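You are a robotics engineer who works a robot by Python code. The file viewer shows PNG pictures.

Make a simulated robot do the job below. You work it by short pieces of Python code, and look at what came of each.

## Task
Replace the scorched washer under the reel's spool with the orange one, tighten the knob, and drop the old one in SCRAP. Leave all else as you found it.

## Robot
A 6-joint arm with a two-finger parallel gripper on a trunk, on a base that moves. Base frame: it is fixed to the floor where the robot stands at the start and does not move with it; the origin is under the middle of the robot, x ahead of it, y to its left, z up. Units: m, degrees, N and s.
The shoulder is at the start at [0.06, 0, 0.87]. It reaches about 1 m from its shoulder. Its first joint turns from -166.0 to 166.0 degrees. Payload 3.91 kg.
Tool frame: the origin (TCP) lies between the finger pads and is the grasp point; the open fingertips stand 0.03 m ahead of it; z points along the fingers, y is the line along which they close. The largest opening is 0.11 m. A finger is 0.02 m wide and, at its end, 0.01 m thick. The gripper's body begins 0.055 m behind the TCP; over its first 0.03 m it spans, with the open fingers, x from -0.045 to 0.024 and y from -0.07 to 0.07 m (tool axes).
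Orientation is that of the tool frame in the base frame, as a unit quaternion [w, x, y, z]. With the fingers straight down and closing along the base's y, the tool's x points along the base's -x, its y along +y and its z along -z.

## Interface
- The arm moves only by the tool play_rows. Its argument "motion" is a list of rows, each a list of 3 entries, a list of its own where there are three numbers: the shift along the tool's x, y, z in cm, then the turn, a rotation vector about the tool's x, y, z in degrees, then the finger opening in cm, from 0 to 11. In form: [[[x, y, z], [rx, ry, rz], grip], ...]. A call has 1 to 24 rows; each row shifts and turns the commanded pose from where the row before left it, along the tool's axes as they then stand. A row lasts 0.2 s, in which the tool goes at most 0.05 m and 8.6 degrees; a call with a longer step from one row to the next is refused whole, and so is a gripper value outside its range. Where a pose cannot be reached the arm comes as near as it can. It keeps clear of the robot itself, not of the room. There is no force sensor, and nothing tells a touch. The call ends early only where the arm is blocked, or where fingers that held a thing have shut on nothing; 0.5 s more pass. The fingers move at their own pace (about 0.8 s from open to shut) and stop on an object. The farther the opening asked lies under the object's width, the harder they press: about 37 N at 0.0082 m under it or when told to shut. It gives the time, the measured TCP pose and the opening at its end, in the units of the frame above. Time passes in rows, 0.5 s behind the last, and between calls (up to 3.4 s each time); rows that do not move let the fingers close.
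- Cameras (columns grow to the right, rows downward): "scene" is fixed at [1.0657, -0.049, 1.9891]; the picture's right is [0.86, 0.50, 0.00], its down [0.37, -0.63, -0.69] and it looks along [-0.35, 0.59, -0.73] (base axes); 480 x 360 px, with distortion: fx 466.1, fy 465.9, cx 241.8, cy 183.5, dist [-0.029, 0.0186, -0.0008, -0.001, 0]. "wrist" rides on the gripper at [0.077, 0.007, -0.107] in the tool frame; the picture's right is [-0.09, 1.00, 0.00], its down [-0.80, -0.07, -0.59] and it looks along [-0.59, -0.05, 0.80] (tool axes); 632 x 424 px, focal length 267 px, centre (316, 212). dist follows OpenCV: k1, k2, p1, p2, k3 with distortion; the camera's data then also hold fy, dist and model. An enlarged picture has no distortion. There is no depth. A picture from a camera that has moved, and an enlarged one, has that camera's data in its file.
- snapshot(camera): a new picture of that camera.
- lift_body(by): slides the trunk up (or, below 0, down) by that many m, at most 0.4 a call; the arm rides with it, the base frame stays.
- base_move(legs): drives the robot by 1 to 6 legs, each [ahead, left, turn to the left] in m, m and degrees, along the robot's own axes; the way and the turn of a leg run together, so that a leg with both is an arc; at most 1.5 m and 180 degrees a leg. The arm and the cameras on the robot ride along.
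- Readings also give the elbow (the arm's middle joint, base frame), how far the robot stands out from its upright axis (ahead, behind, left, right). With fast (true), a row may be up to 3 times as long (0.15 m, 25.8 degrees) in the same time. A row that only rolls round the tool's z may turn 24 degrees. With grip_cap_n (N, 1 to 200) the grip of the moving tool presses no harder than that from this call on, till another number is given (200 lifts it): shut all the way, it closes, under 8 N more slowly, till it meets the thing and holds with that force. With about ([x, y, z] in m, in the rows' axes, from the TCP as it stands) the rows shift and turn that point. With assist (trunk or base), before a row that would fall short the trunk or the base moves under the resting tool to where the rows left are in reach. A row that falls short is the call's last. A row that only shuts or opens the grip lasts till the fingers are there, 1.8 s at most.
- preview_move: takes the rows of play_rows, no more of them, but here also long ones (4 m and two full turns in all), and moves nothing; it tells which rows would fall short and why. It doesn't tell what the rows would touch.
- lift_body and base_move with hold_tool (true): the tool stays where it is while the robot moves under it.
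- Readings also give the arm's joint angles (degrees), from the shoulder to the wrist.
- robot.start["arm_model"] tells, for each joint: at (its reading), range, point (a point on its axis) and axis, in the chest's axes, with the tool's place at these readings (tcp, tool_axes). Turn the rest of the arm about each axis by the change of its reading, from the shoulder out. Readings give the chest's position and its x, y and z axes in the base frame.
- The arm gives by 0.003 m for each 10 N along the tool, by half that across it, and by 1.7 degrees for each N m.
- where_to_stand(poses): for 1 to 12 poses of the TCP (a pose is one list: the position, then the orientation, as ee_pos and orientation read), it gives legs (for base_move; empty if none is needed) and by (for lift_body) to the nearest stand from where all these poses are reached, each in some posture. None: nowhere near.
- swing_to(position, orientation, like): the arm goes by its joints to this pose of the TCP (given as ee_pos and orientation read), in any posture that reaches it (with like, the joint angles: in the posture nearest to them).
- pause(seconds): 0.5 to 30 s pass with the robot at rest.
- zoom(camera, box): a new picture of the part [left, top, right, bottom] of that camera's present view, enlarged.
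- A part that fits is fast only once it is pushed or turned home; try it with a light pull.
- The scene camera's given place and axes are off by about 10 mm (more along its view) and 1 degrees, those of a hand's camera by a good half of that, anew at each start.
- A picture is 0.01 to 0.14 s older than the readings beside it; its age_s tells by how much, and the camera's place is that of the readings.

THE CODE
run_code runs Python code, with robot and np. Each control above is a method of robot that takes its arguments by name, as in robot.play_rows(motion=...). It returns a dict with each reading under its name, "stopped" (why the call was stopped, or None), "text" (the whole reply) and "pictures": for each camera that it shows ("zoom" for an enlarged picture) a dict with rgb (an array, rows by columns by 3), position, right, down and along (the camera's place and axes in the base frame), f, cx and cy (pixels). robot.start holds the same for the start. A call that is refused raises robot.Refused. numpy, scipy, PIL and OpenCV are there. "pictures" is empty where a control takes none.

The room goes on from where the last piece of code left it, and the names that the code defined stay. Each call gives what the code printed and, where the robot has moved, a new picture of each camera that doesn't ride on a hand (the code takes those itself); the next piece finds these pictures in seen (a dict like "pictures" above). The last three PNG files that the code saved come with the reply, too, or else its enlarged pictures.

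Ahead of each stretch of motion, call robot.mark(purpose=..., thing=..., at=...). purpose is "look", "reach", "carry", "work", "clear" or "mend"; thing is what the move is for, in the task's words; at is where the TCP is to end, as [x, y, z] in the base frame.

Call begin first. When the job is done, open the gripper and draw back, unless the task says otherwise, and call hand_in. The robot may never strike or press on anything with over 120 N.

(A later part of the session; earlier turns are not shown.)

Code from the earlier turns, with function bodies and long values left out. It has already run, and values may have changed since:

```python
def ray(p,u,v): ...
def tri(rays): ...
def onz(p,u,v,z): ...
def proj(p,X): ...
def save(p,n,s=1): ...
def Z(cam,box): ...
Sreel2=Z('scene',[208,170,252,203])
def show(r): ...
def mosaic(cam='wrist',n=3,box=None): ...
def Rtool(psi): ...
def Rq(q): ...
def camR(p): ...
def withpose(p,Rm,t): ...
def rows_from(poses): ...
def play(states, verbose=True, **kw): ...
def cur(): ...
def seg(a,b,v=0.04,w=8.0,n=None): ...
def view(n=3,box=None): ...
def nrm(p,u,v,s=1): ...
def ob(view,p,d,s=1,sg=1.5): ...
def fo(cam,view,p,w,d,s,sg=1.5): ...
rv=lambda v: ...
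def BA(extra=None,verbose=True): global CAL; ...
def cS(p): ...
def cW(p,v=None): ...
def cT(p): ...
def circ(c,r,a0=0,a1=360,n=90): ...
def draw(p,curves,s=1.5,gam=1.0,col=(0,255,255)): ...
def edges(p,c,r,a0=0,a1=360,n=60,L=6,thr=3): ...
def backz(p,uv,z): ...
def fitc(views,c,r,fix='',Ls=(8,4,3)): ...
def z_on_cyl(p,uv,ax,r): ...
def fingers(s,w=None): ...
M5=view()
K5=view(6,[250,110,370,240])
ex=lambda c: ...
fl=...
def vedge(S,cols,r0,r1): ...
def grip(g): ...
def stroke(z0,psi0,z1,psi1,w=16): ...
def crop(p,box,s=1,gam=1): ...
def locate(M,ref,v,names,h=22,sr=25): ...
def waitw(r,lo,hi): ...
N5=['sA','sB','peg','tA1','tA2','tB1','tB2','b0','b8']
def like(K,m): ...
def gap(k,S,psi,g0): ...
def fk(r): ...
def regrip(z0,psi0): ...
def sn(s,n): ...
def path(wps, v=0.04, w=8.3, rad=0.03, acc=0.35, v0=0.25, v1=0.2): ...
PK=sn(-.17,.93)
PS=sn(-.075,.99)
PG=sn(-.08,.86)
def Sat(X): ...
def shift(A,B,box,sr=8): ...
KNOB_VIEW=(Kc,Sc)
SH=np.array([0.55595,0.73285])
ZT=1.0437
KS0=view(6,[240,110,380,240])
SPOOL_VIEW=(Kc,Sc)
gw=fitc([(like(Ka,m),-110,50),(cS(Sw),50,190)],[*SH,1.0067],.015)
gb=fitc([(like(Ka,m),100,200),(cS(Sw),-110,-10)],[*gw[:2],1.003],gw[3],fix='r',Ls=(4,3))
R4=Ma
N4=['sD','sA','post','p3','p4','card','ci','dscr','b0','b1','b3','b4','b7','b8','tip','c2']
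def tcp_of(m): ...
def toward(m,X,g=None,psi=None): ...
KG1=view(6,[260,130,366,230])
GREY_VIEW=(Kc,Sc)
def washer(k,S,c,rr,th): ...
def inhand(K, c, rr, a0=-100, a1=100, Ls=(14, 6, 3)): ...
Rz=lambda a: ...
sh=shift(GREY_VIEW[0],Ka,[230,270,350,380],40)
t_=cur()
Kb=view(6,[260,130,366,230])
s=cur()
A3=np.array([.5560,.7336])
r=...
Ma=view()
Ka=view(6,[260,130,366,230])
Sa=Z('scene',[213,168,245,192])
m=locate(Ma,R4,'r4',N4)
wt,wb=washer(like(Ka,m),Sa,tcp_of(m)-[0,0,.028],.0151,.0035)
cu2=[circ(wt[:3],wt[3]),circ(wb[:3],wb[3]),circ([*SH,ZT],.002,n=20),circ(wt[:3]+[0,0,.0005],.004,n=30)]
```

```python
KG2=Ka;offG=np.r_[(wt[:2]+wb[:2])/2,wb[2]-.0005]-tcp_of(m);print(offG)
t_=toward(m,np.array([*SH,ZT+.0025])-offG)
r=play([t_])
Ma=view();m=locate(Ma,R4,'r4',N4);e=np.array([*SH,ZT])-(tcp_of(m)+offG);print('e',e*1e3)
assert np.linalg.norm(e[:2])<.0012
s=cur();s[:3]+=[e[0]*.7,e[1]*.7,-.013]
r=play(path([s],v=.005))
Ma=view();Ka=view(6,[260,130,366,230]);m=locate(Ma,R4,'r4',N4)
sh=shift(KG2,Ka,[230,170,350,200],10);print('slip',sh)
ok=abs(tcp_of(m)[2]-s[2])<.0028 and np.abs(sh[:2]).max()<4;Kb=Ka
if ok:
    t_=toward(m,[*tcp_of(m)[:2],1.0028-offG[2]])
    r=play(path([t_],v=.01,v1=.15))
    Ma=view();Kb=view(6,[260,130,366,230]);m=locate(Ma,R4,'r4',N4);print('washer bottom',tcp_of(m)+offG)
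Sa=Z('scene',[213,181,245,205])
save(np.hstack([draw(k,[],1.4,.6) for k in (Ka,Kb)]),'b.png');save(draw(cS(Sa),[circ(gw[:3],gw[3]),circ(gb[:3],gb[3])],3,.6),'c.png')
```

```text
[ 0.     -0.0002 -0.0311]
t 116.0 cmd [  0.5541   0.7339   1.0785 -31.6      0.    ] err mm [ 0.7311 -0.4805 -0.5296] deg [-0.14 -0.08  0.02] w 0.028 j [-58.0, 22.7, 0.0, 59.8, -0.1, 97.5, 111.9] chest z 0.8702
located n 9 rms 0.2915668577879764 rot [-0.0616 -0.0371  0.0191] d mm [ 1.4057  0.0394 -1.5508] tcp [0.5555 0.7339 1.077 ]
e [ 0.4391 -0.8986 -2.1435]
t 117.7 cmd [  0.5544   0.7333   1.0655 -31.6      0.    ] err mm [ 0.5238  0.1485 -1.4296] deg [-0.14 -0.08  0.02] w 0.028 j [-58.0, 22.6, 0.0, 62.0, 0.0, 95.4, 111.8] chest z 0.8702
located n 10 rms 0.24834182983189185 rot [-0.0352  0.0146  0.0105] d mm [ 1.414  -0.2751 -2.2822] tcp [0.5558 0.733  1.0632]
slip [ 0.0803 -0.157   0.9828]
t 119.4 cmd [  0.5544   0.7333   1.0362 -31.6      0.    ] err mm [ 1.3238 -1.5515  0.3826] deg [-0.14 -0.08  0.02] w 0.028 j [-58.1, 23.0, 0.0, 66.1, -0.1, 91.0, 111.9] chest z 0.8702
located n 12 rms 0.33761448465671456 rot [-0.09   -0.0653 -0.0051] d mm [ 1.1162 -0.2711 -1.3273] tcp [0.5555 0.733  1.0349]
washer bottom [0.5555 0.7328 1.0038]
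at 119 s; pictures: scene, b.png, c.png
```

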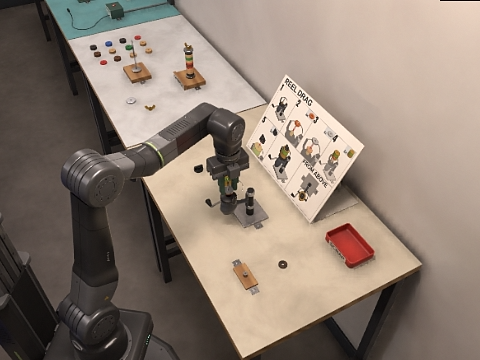

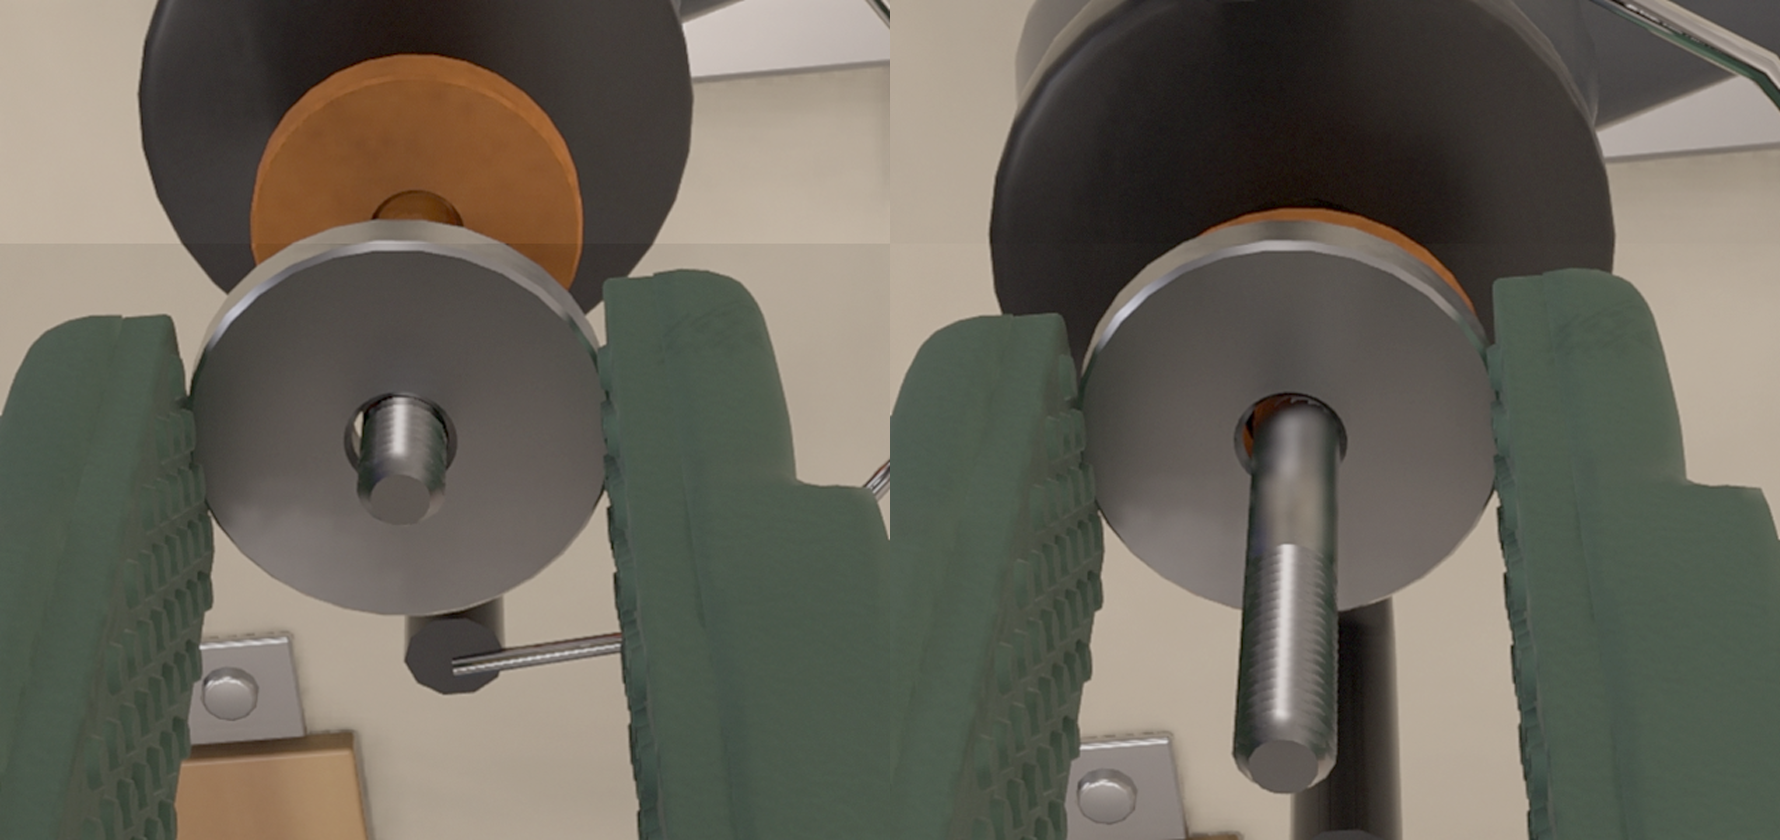

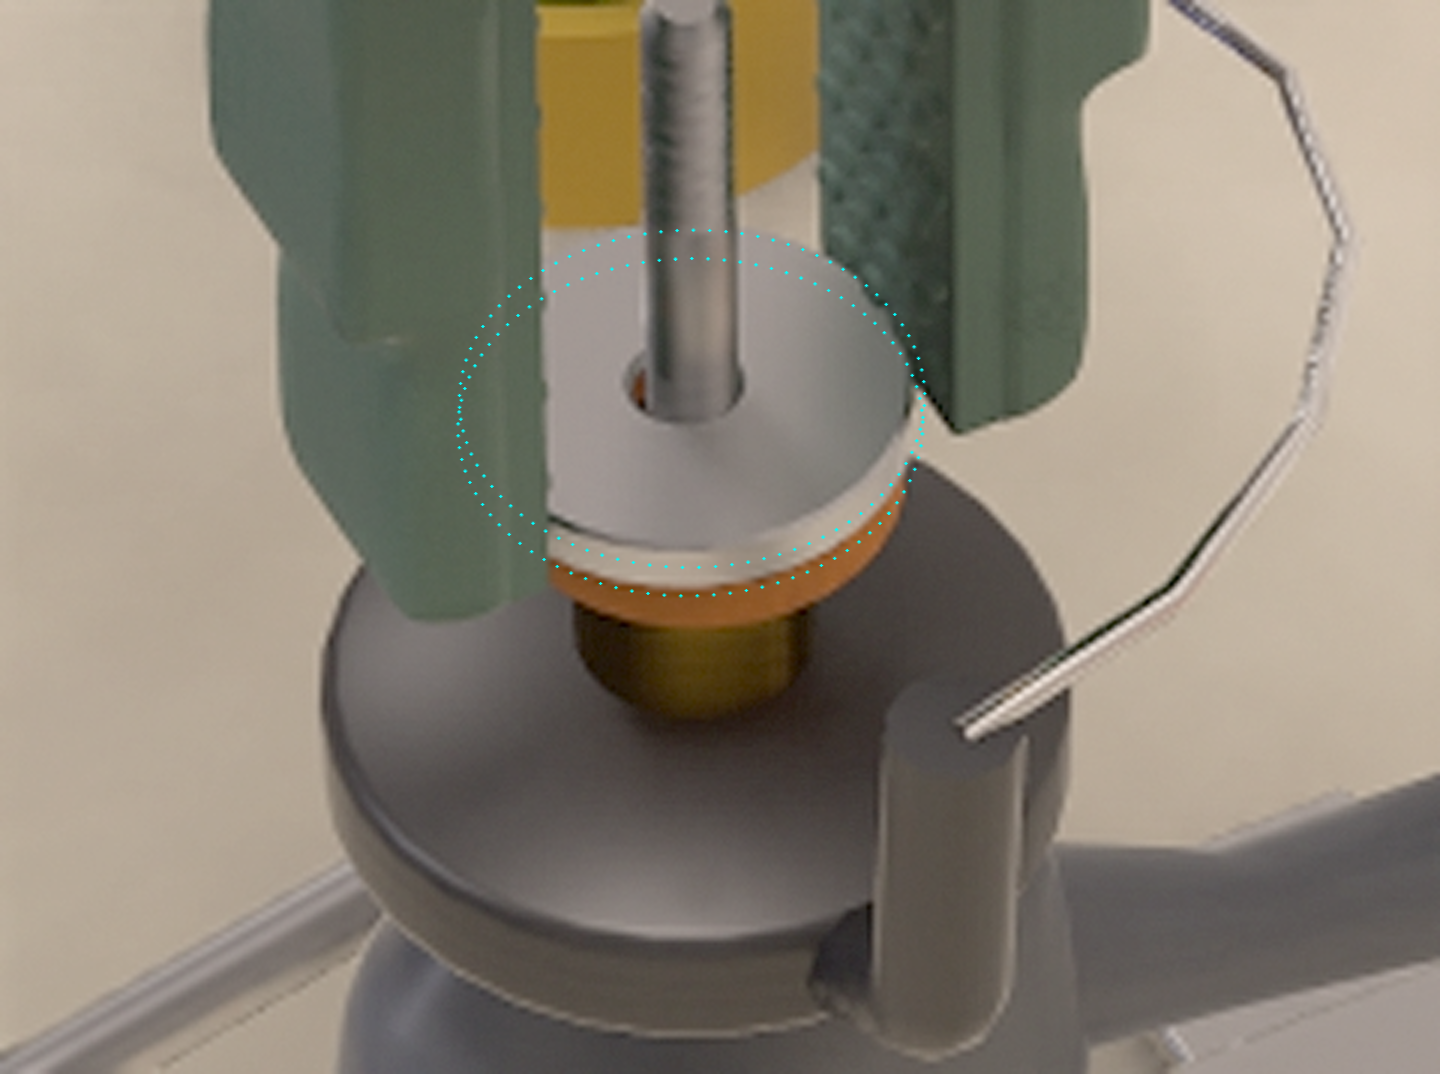

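```python
s=cur();s[2]-=.0012;s[0]+=.0002
r=play([s])
robot.mark(purpose="clear",thing="grey washer",at=[*SH,1.10])
r=play([grip(4.1)])
robot.mark(purpose="reach",thing="spool",at=[*PS,.917])
s=cur()
r=play(path([[*s[:2],1.105,-31.6,4.1],[*sn(-.03,.97),1.10,20,6.2],[*PS,.98,58.6,6.4],[*PS,.9175,58.6,6.4]],rad=[.018,.06,.025],v1=.15,acc=.3))
Ka=view(6,[240,110,380,240]);Sa=Sat([*PS,.88])
g0,p0=inhand(SPOOL_VIEW[0],[0,0,-.0145],.02447,-180,180)
g1,p1=inhand(Ka,[0,0,-.0155],.02447,-180,180,Ls=(25,8,3))
g2,p2=inhand(KS0,[0,0,-.0155],.02447,-180,180)
print('hand in scene',shift(SPOOL_VIEW[1],Sa,[160,20,240,90],14))
save(np.hstack([draw(p,[circ(g[:3],g[3])],1.1,.6) for p,g in ((p0,g0),(p1,g1))]),'b.png');save(draw(cS(Sa),[circ(gw[:3],gw[3])],3,.6),'c.png')
```

```text
t 119.7 cmd [  0.5546   0.7333   1.035  -31.6      0.    ] err mm [ 1.0238 -1.7515  1.2826] deg [-0.06 -0.22  0.02] w 0.028 j [-58.1, 22.9, 0.0, 66.3, -0.2, 90.8, 112.0] chest z 0.8702
t 120.8 cmd [  0.5546   0.7333   1.035  -31.6      4.1   ] err mm [-2.4762 -0.4515  0.1826] deg [-0.14 -0.08 -0.09] w 0.041 j [-58.2, 22.9, 0.0, 66.3, -0.1, 90.9, 112.0] chest z 0.8702
t 124.4 cmd [ 0.4497  0.8854  0.9175 58.6     6.4   ] err mm [-0.485 -1.375  1.5  ] deg [-0.21  0.14 -0.19] w 0.0627 j [-70.0, 43.7, 0.0, 52.7, 0.3, 83.6, 33.7] chest z 0.87
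circle mm [ -0.48  -0.1  -12.46  24.47] n [60] mad 0.028
circle mm [  0.22  -0.7  -16.21  24.47] n [60] mad 0.028
circle mm [ -1.16  -0.17 -14.09  24.47] n [55] mad 0.058
hand in scene [-1.9741 -5.8549  0.9853]
at 124 s; pictures: scene, b.png, c.png
```

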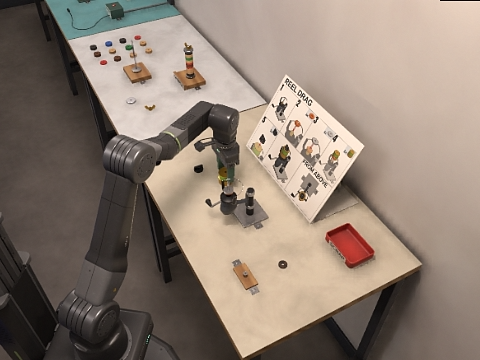

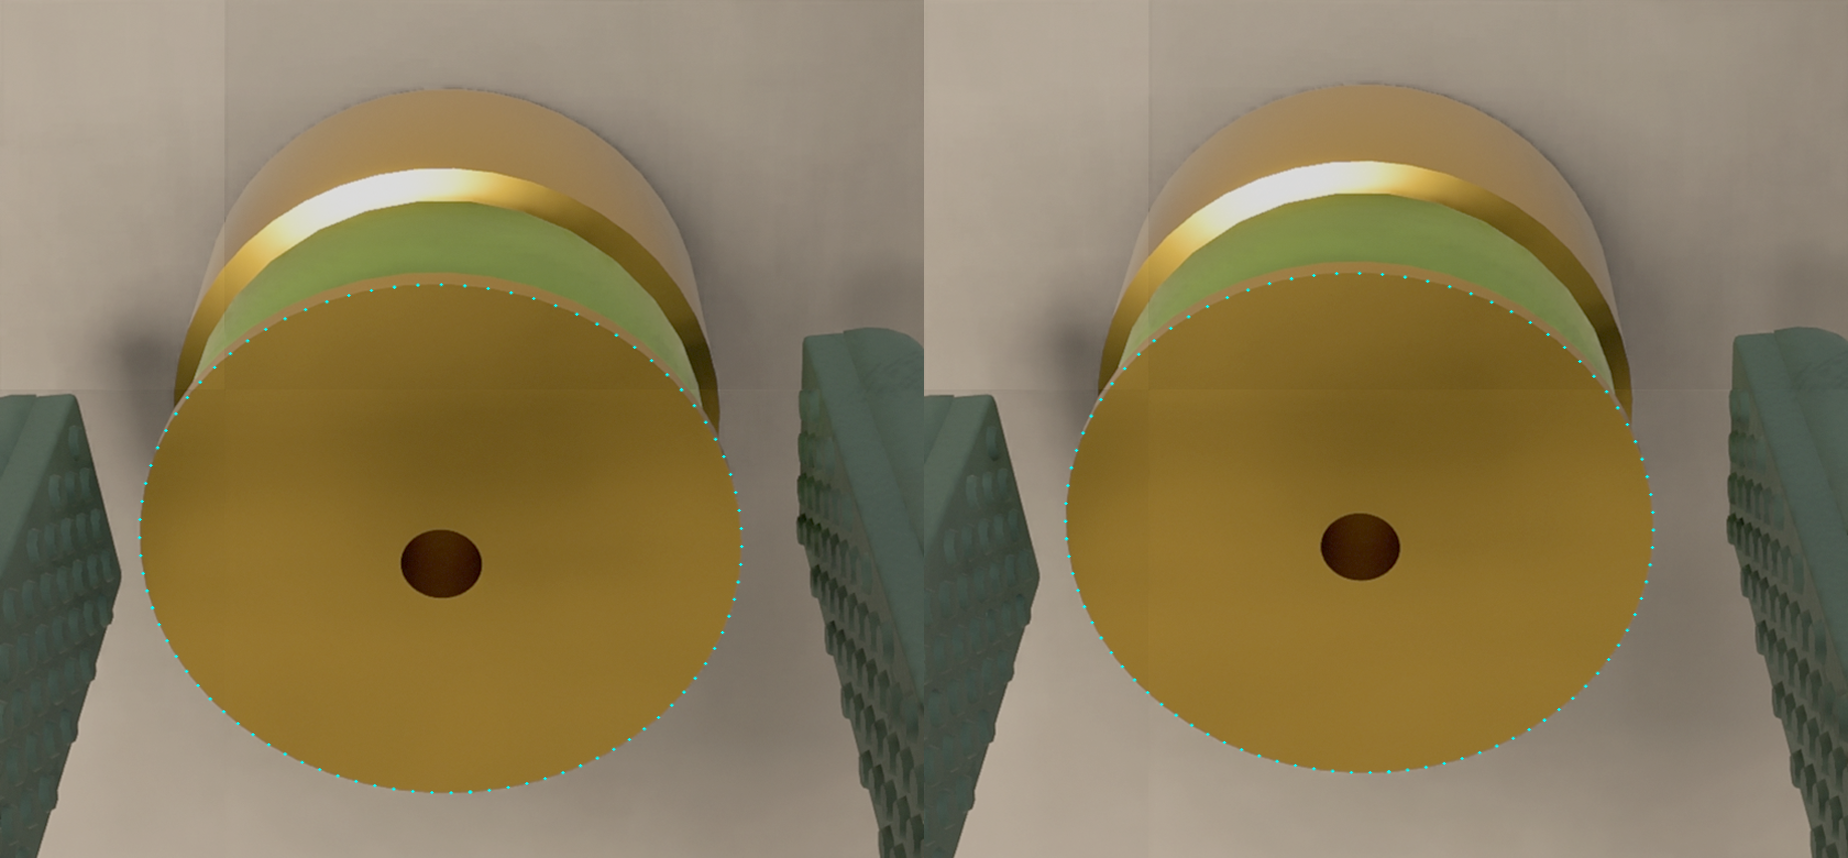

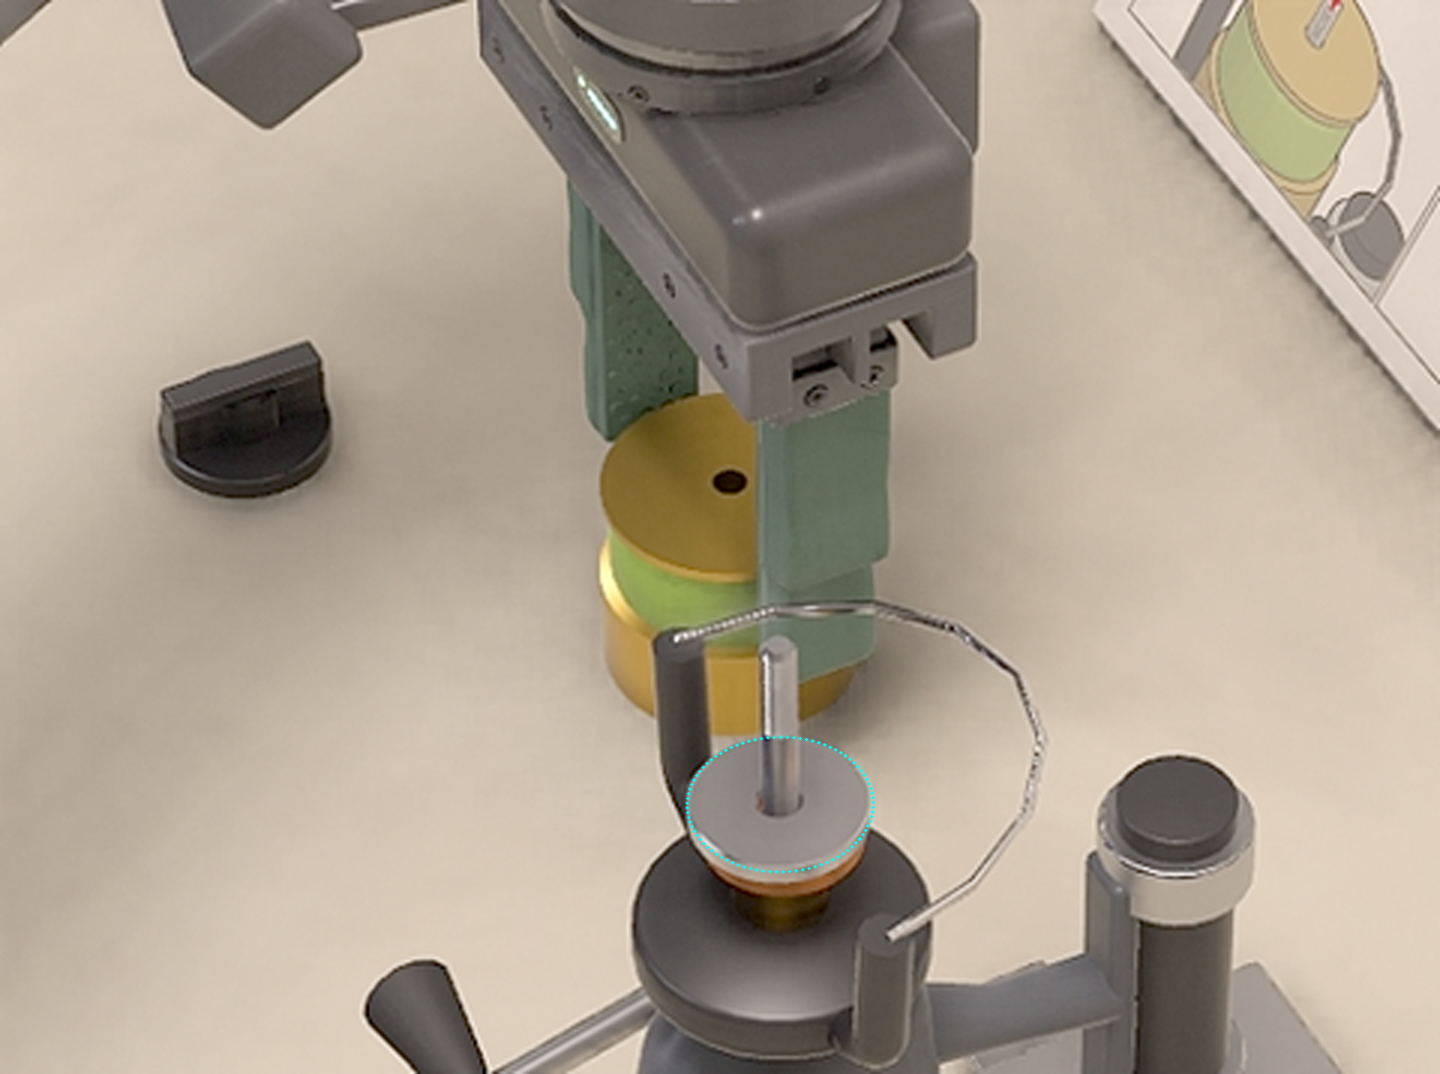

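```python
t_=cur();t_[:3]+=Rz(58.6)@[.0005,-.0006,-.001];t_[4]=5.8
r=play([t_,np.r_[t_[:4],0]]);assert .044<r['width']<.05
robot.mark(purpose="carry",thing="spool",at=[*SH,1.047])
s=cur();A3=np.array([.5553,.7338])
r=play(path([[*s[:2],1.01,58.6,0],[*sn(-.02,.965),1.14,58.6,0],[*A3,1.14,58.6,0],[*A3,1.091,58.6,0]],rad=[.03,.05,.02],v0=.15,v1=.15,acc=.3))
Ma=view();Ka=view(6,[240,110,380,240]);Sa=Z('scene',[208,162,248,192])
m=locate(Ma,M5,5,N5+['b1','b7'])
def spool(k,S,c):
    t=fitc([(k,-180,180),(cS(S),125,290)],c,.02447,fix='r',Ls=(14,6,3))
    b=fitc([(k,175,300),(cS(S),-140,20)],t[:3]-[0,0,.043],.0252,fix='r',Ls=(8,5,3))
    return t,b
t0_,b0_=spool(cW(K5,5),Sreel2,fl[:3])
st,sb=spool(like(Ka,m),Sa,tcp_of(m)-[0,0,.016])
cu2=[circ(st[:3],st[3]),circ(sb[:3],sb[3]),circ([*SH,ZT],.002,n=20),circ(st[:3],.0033,n=30)]
save(draw(like(Ka,m),cu2,1.4,.6),'b.png');save(draw(cS(Sa),cu2,3,.6),'c.png')
```

```text
t 125.5 cmd [ 0.4505  0.8855  0.9165 58.6     0.    ] err mm [-1.7576 -1.3892  2.    ] deg [-0.1  -0.06 -0.19] w 0.0469 j [-70.0, 43.8, 0.0, 52.8, -0.1, 83.4, 33.8] chest z 0.87
t 128.7 cmd [ 0.5553  0.7338  1.091  58.6     0.    ] err mm [ 2.1 -1.8 -2.1] deg [ 0.01 -0.26 -0.19] w 0.0469 j [-57.8, 22.8, 0.0, 58.0, -0.2, 99.1, 21.6] chest z 0.8709
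located n 8 rms 0.19165218305618628 rot [ 0.0513 -0.1937 -0.1431] d mm [ 2.6476 -0.1951 -3.4296] tcp [0.5579 0.7336 1.0876]
circle mm [ 555.84  732.43 1031.44   24.47] n [42, 53] mad 0.077
circle mm [556.28 733.07 987.81  25.2 ] n [60, 52] mad 0.074
circle mm [ 557.92  733.5  1072.37   24.47] n [59, 56] mad 0.053
circle mm [ 558.27  734.11 1029.01   25.2 ] n [55, 60] mad 0.092
at 129 s; pictures: scene, b.png, c.png
```

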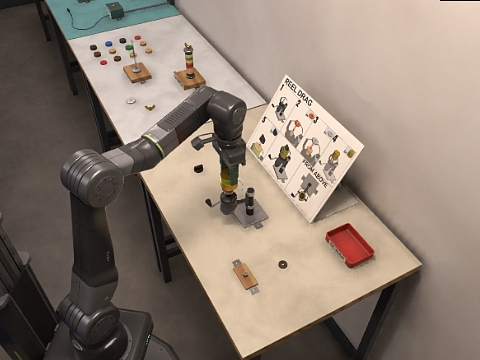

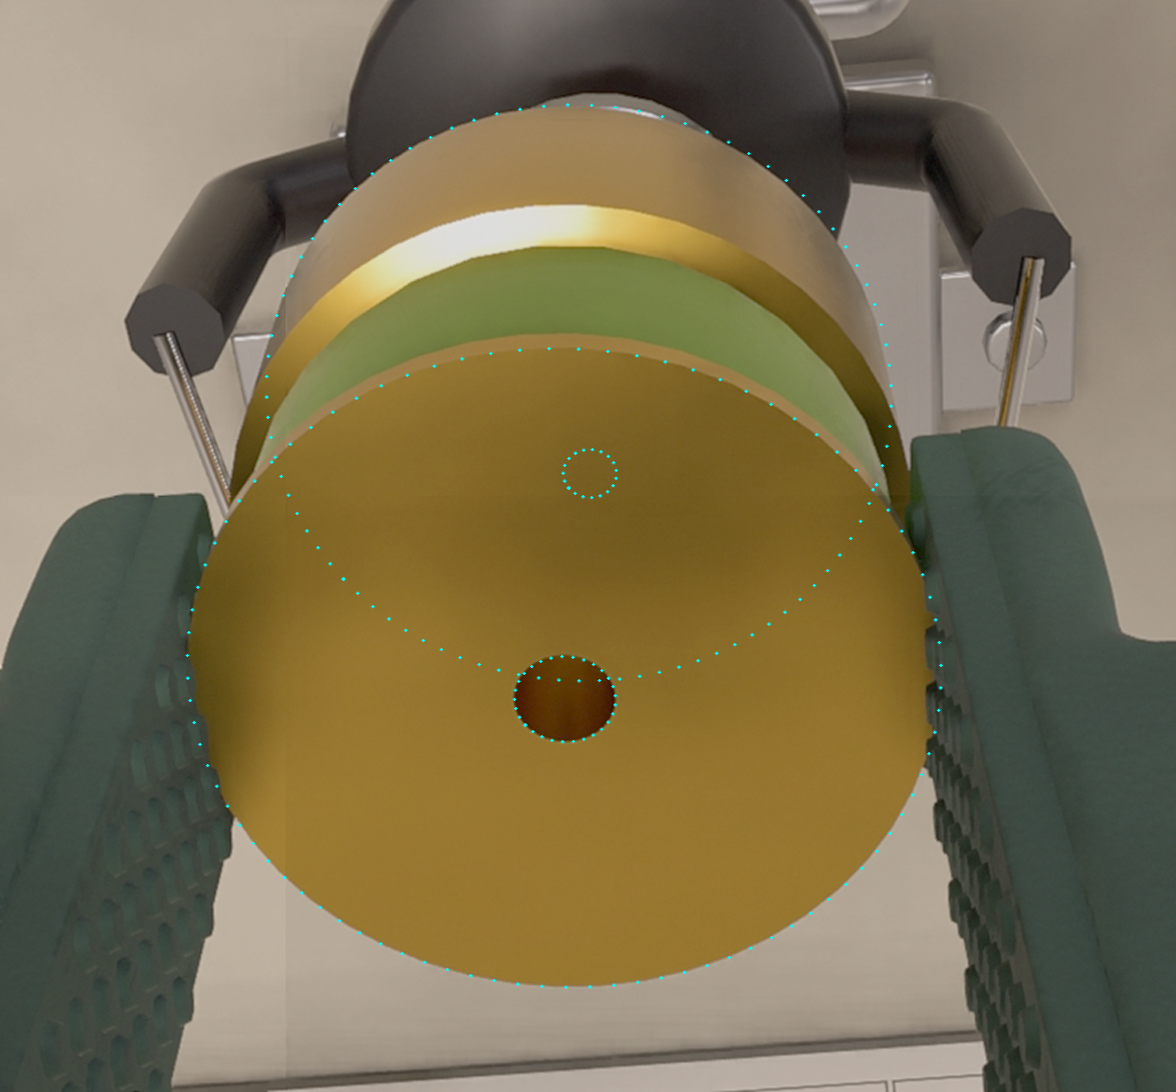

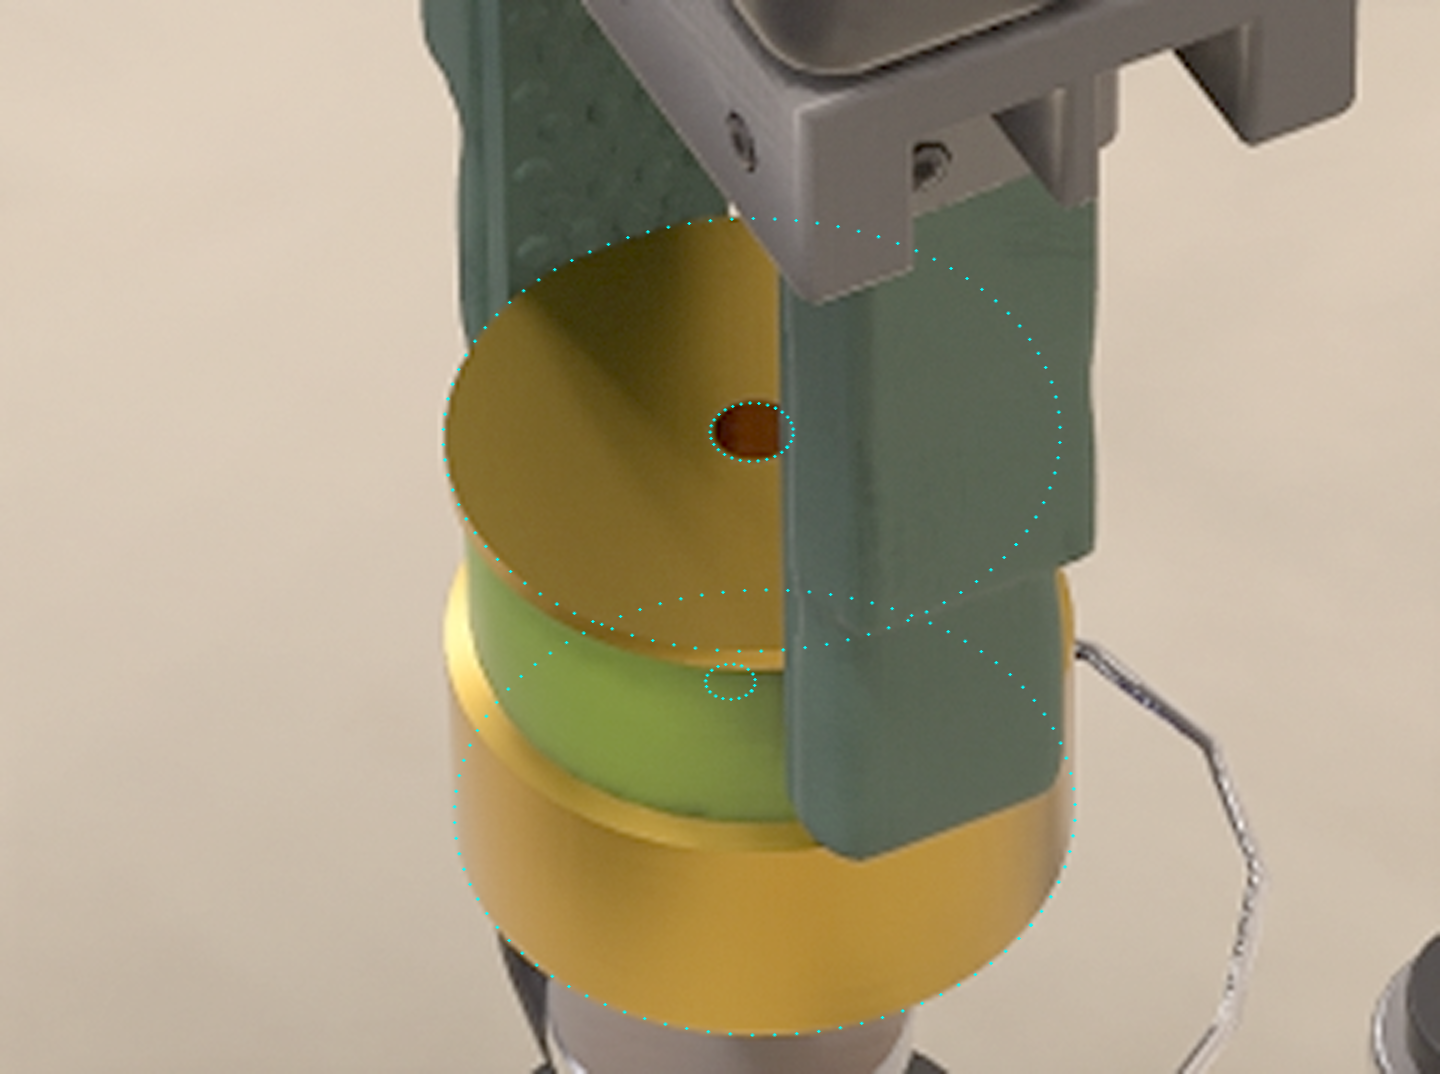

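```python
KS2=Ka
seatS=tcp_of(m)-((st+sb)[:3]-(t0_+b0_)[:3])/2;print('tcp when seated',seatS)
N5b=N5+['b1','b7']
r=play([toward(m,seatS+[0,0,.039])])
Ma=view();m=locate(Ma,M5,5,N5b);e=seatS-tcp_of(m);print('e',e*1e3)
assert np.linalg.norm(e[:2])<.0011
s=cur();s[:3]+=[e[0]*.8,e[1]*.8,-.012];zb=tcp_of(m)[2]
r=play(path([s],v=.005))
Ma=view();Ka=view(6,[240,110,380,240]);m=locate(Ma,M5,5,N5b)
sh=shift(KS2,Ka,[300,120,500,270],10);print('slip',sh,'went down',zb-tcp_of(m)[2],'e',(seatS-tcp_of(m))*1e3)
ok=zb-tcp_of(m)[2]>.009 and np.abs(sh[:2]).max()<6;Kb=Ka
if ok:
    t_=toward(m,[*tcp_of(m)[:2],seatS[2]-.001])
    r=play(path([t_],v=.009,v1=.15))
    Ma=view();Kb=view(6,[240,110,380,240]);m=locate(Ma,M5,5,N5b);print('e',(seatS-tcp_of(m))*1e3)
Sa=Z('scene',[208,170,252,203])
save(np.hstack([draw(k,[],1.1,.6) for k in (Ka,Kb)]),'b.png');save(draw(cS(Sa),[circ(t0_[:3],t0_[3]),circ(b0_[:3],b0_[3])],3,.6),'c.png')
```

```text
tcp when seated [0.5559 0.7325 1.0465]
t 129.4 cmd [ 0.5533  0.7327  1.0889 58.6     0.    ] err mm [ 1.7339 -0.0439 -2.7319] deg [ 0.01 -0.26 -0.19] w 0.0469 j [-58.1, 22.6, 0.0, 58.7, -0.2, 98.7, 21.9] chest z 0.8709
located n 8 rms 0.1389352477601753 rot [ 0.0082 -0.1863 -0.1422] d mm [ 1.8692 -0.0293 -3.5185] tcp [0.5551 0.7327 1.0854]
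e [  0.7783  -0.1657 -38.9111]
t 130.8 cmd [ 0.5539  0.7326  1.0769 58.6     0.    ] err mm [ 0.6112  0.0886 -0.4319] deg [-0.09 -0.31 -0.19] w 0.0469 j [-58.2, 22.5, 0.0, 60.3, -0.3, 97.1, 22.0] chest z 0.8709
located n 8 rms 0.0812514783004675 rot [ 0.0174 -0.2595 -0.1578] d mm [ 1.1849 -0.199  -1.4925] tcp [0.5551 0.7324 1.0754]
slip [-0.0434 -0.0037  0.9995] went down 0.009974051874513723 e [  0.84     0.1366 -28.9371]
t 132.3 cmd [ 0.5539  0.7326  1.047  58.6     0.    ] err mm [ 1.3112 -0.8114  0.9052] deg [ 0.07 -0.36 -0.19] w 0.0469 j [-58.2, 22.6, 0.0, 64.7, -0.4, 92.5, 22.0] chest z 0.871
located n 7 rms 0.09978290290909816 rot [ 0.0506 -0.2624 -0.158 ] d mm [ 1.5493 -0.1146 -0.1587] tcp [0.5554 0.7325 1.0468]
e [ 0.4756  0.0521 -0.3338]
at 132 s; pictures: scene, b.png, c.png
```

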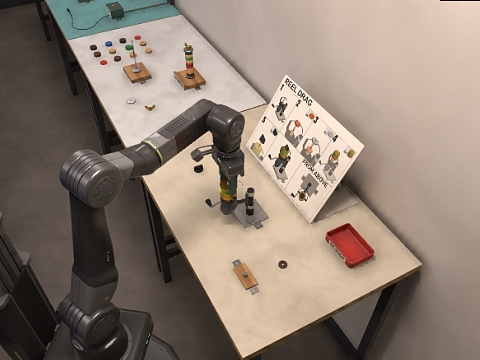

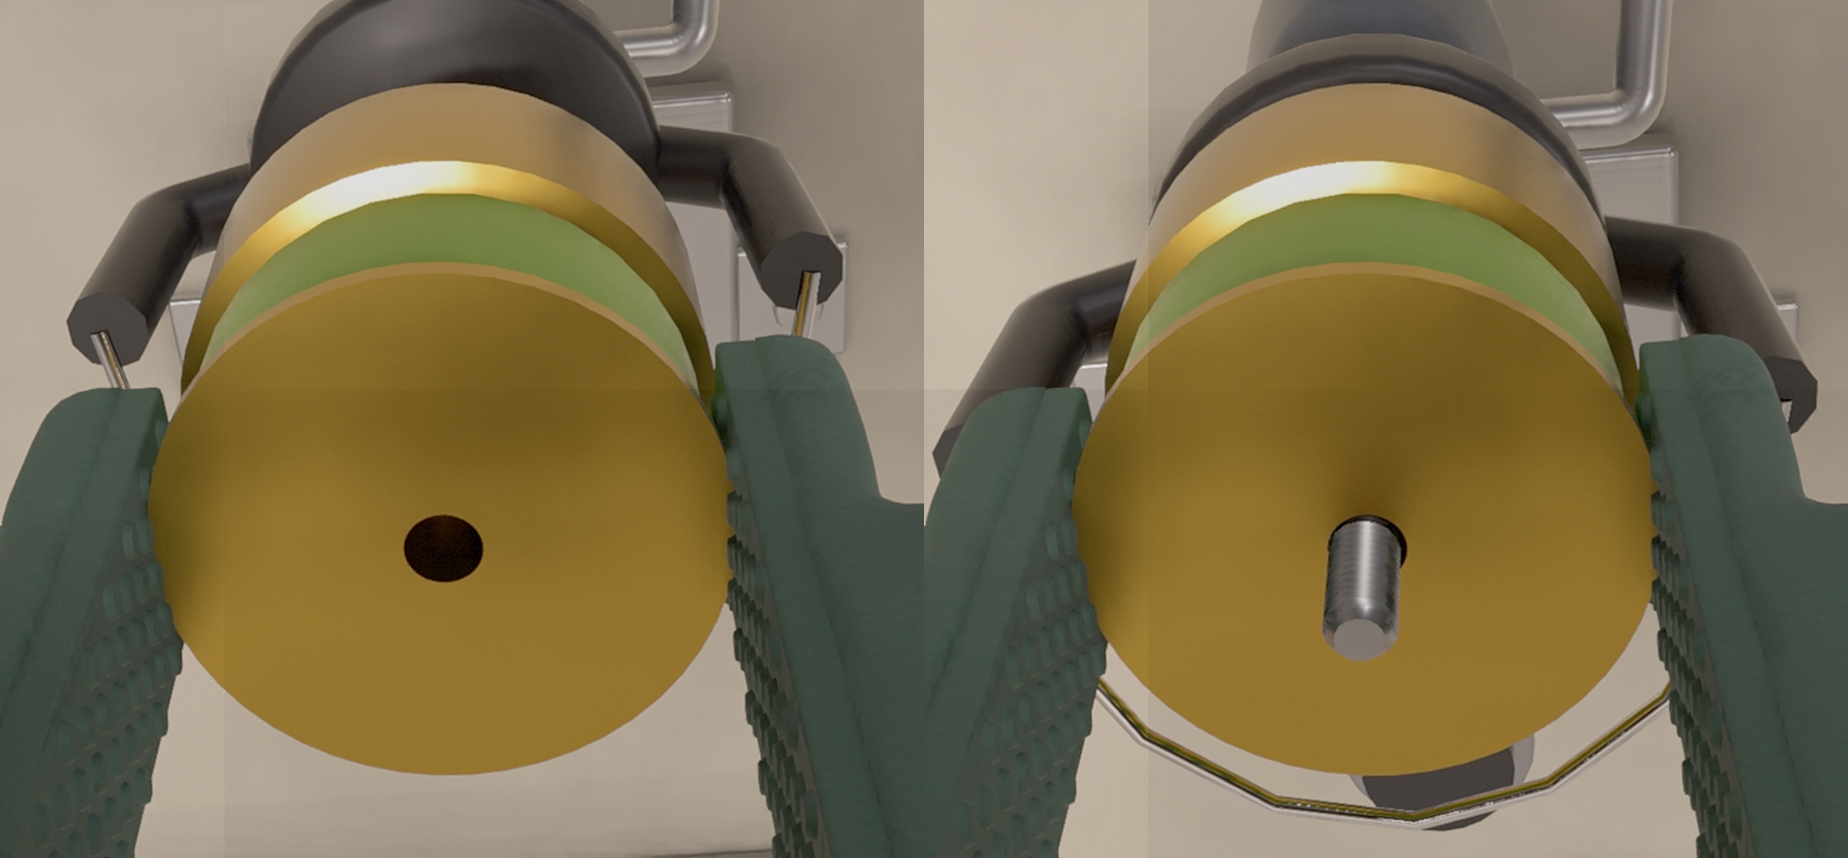

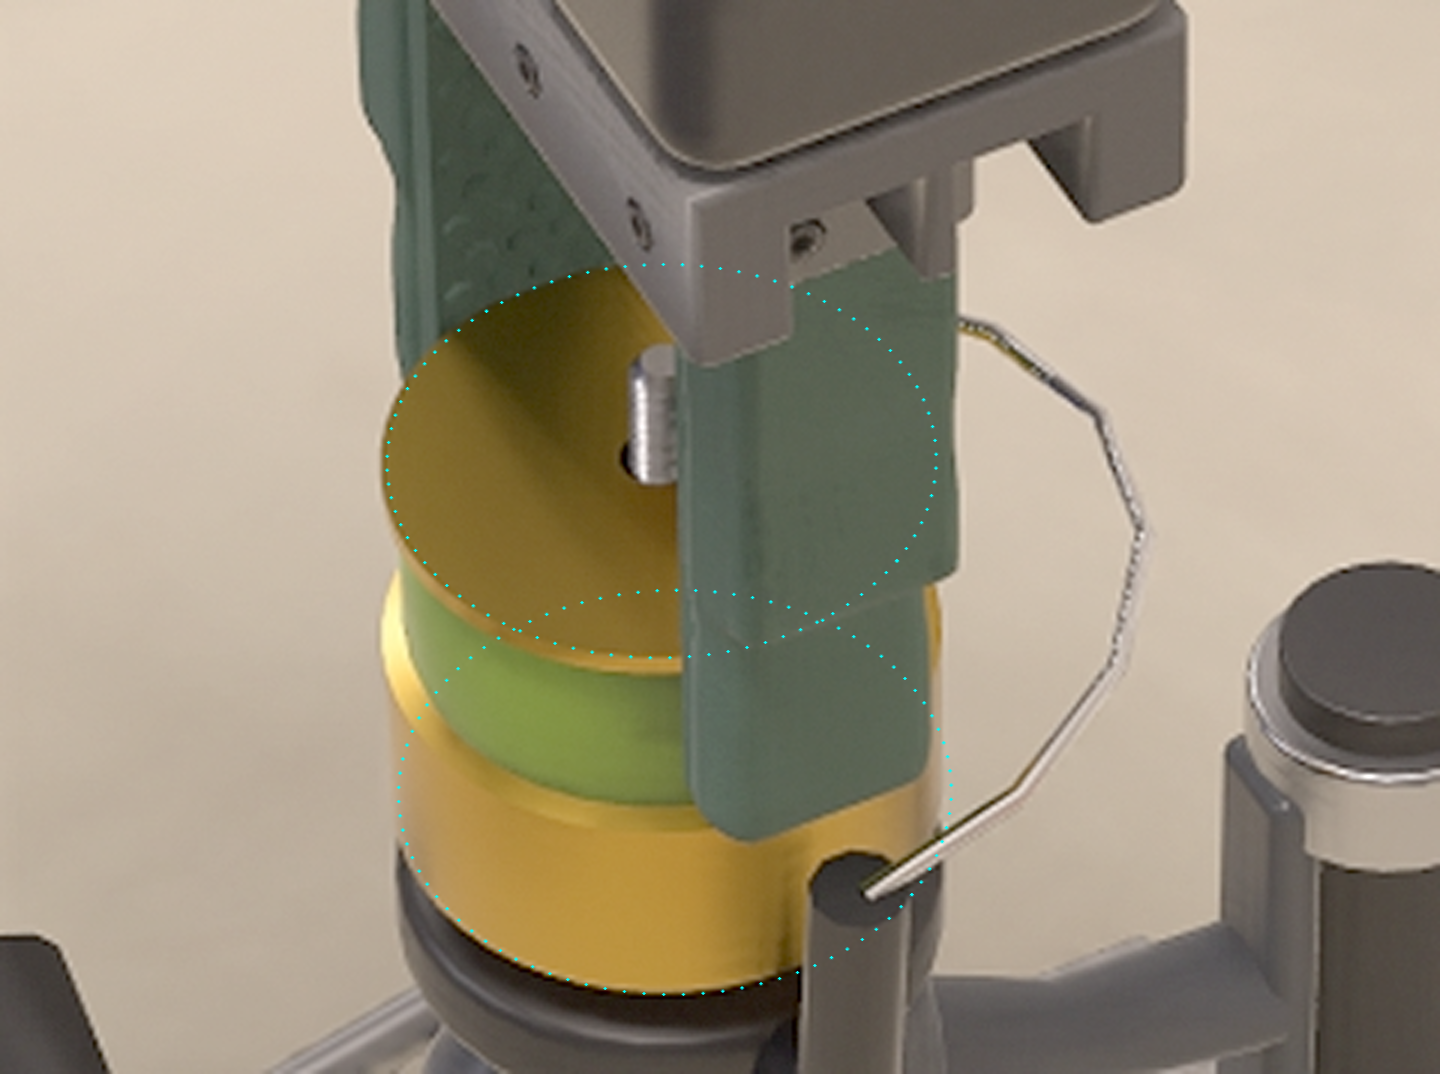

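```python
robot.mark(purpose="clear",thing="spool",at=[*SH,1.11])
r=play([grip(6.0)])
robot.mark(purpose="reach",thing="knob",at=[*PK,.8965])
s=cur()
r=play(path([[*s[:2],1.112,58.6,6.0],[*sn(-.07,.925),1.105,105,5.0],[*PK,.96,148.4,4.8],[*PK,.8965,148.4,4.8]],rad=[.02,.06,.03],v1=.15,acc=.3))
Ka=view(6,[250,110,370,240]);Sa=Sat([*PK,.88])
g0,p0=inhand(KNOB_VIEW[0],[0,0,-.0332],.0171,100,260)
g1,p1=inhand(Ka,[0,0,-.037],.0171,100,260,Ls=(25,8,3))
print('hand in scene',shift(KNOB_VIEW[1],Sa,[150,100,200,135],14),'wrist',shift(KNOB_VIEW[0],Ka,[175,225,520,560],40))
save(np.hstack([draw(p,[circ(g[:3],g[3])],1.1,.6) for p,g in ((p0,g0),(p1,g1))]),'b.png');save(draw(cS(Sa),[circ(fl[:3],fl[3])],3,.6),'c.png')
```

```text
t 133.1 cmd [ 0.5539  0.7326  1.047  58.6     6.    ] err mm [-0.9888 -0.8114 -0.1948] deg [-0.1  -0.06 -0.19] w 0.0597 j [-58.1, 22.7, 0.0, 64.7, 0.0, 92.7, 22.0] chest z 0.8709
t 136.9 cmd [  0.3373   0.8834   0.8965 148.4      4.8   ] err mm [-1.22 -0.78 -1.8 ] deg [-0.05  0.25 -0.09] w 0.0478 j [-80.5, 44.8, 0.0, 54.7, 0.1, 80.4, -45.6] chest z 0.87
circle mm [  0.1   -0.16 -35.8   17.1 ] n [55] mad 0.021
circle mm [ -1.83  -1.3  -36.49  17.1 ] n [56] mad 0.035
hand in scene [-3.1594 -2.6242  0.9503] wrist [-13.1891 -20.2177   0.985 ]
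at 137 s; pictures: scene, b.png, c.png
```

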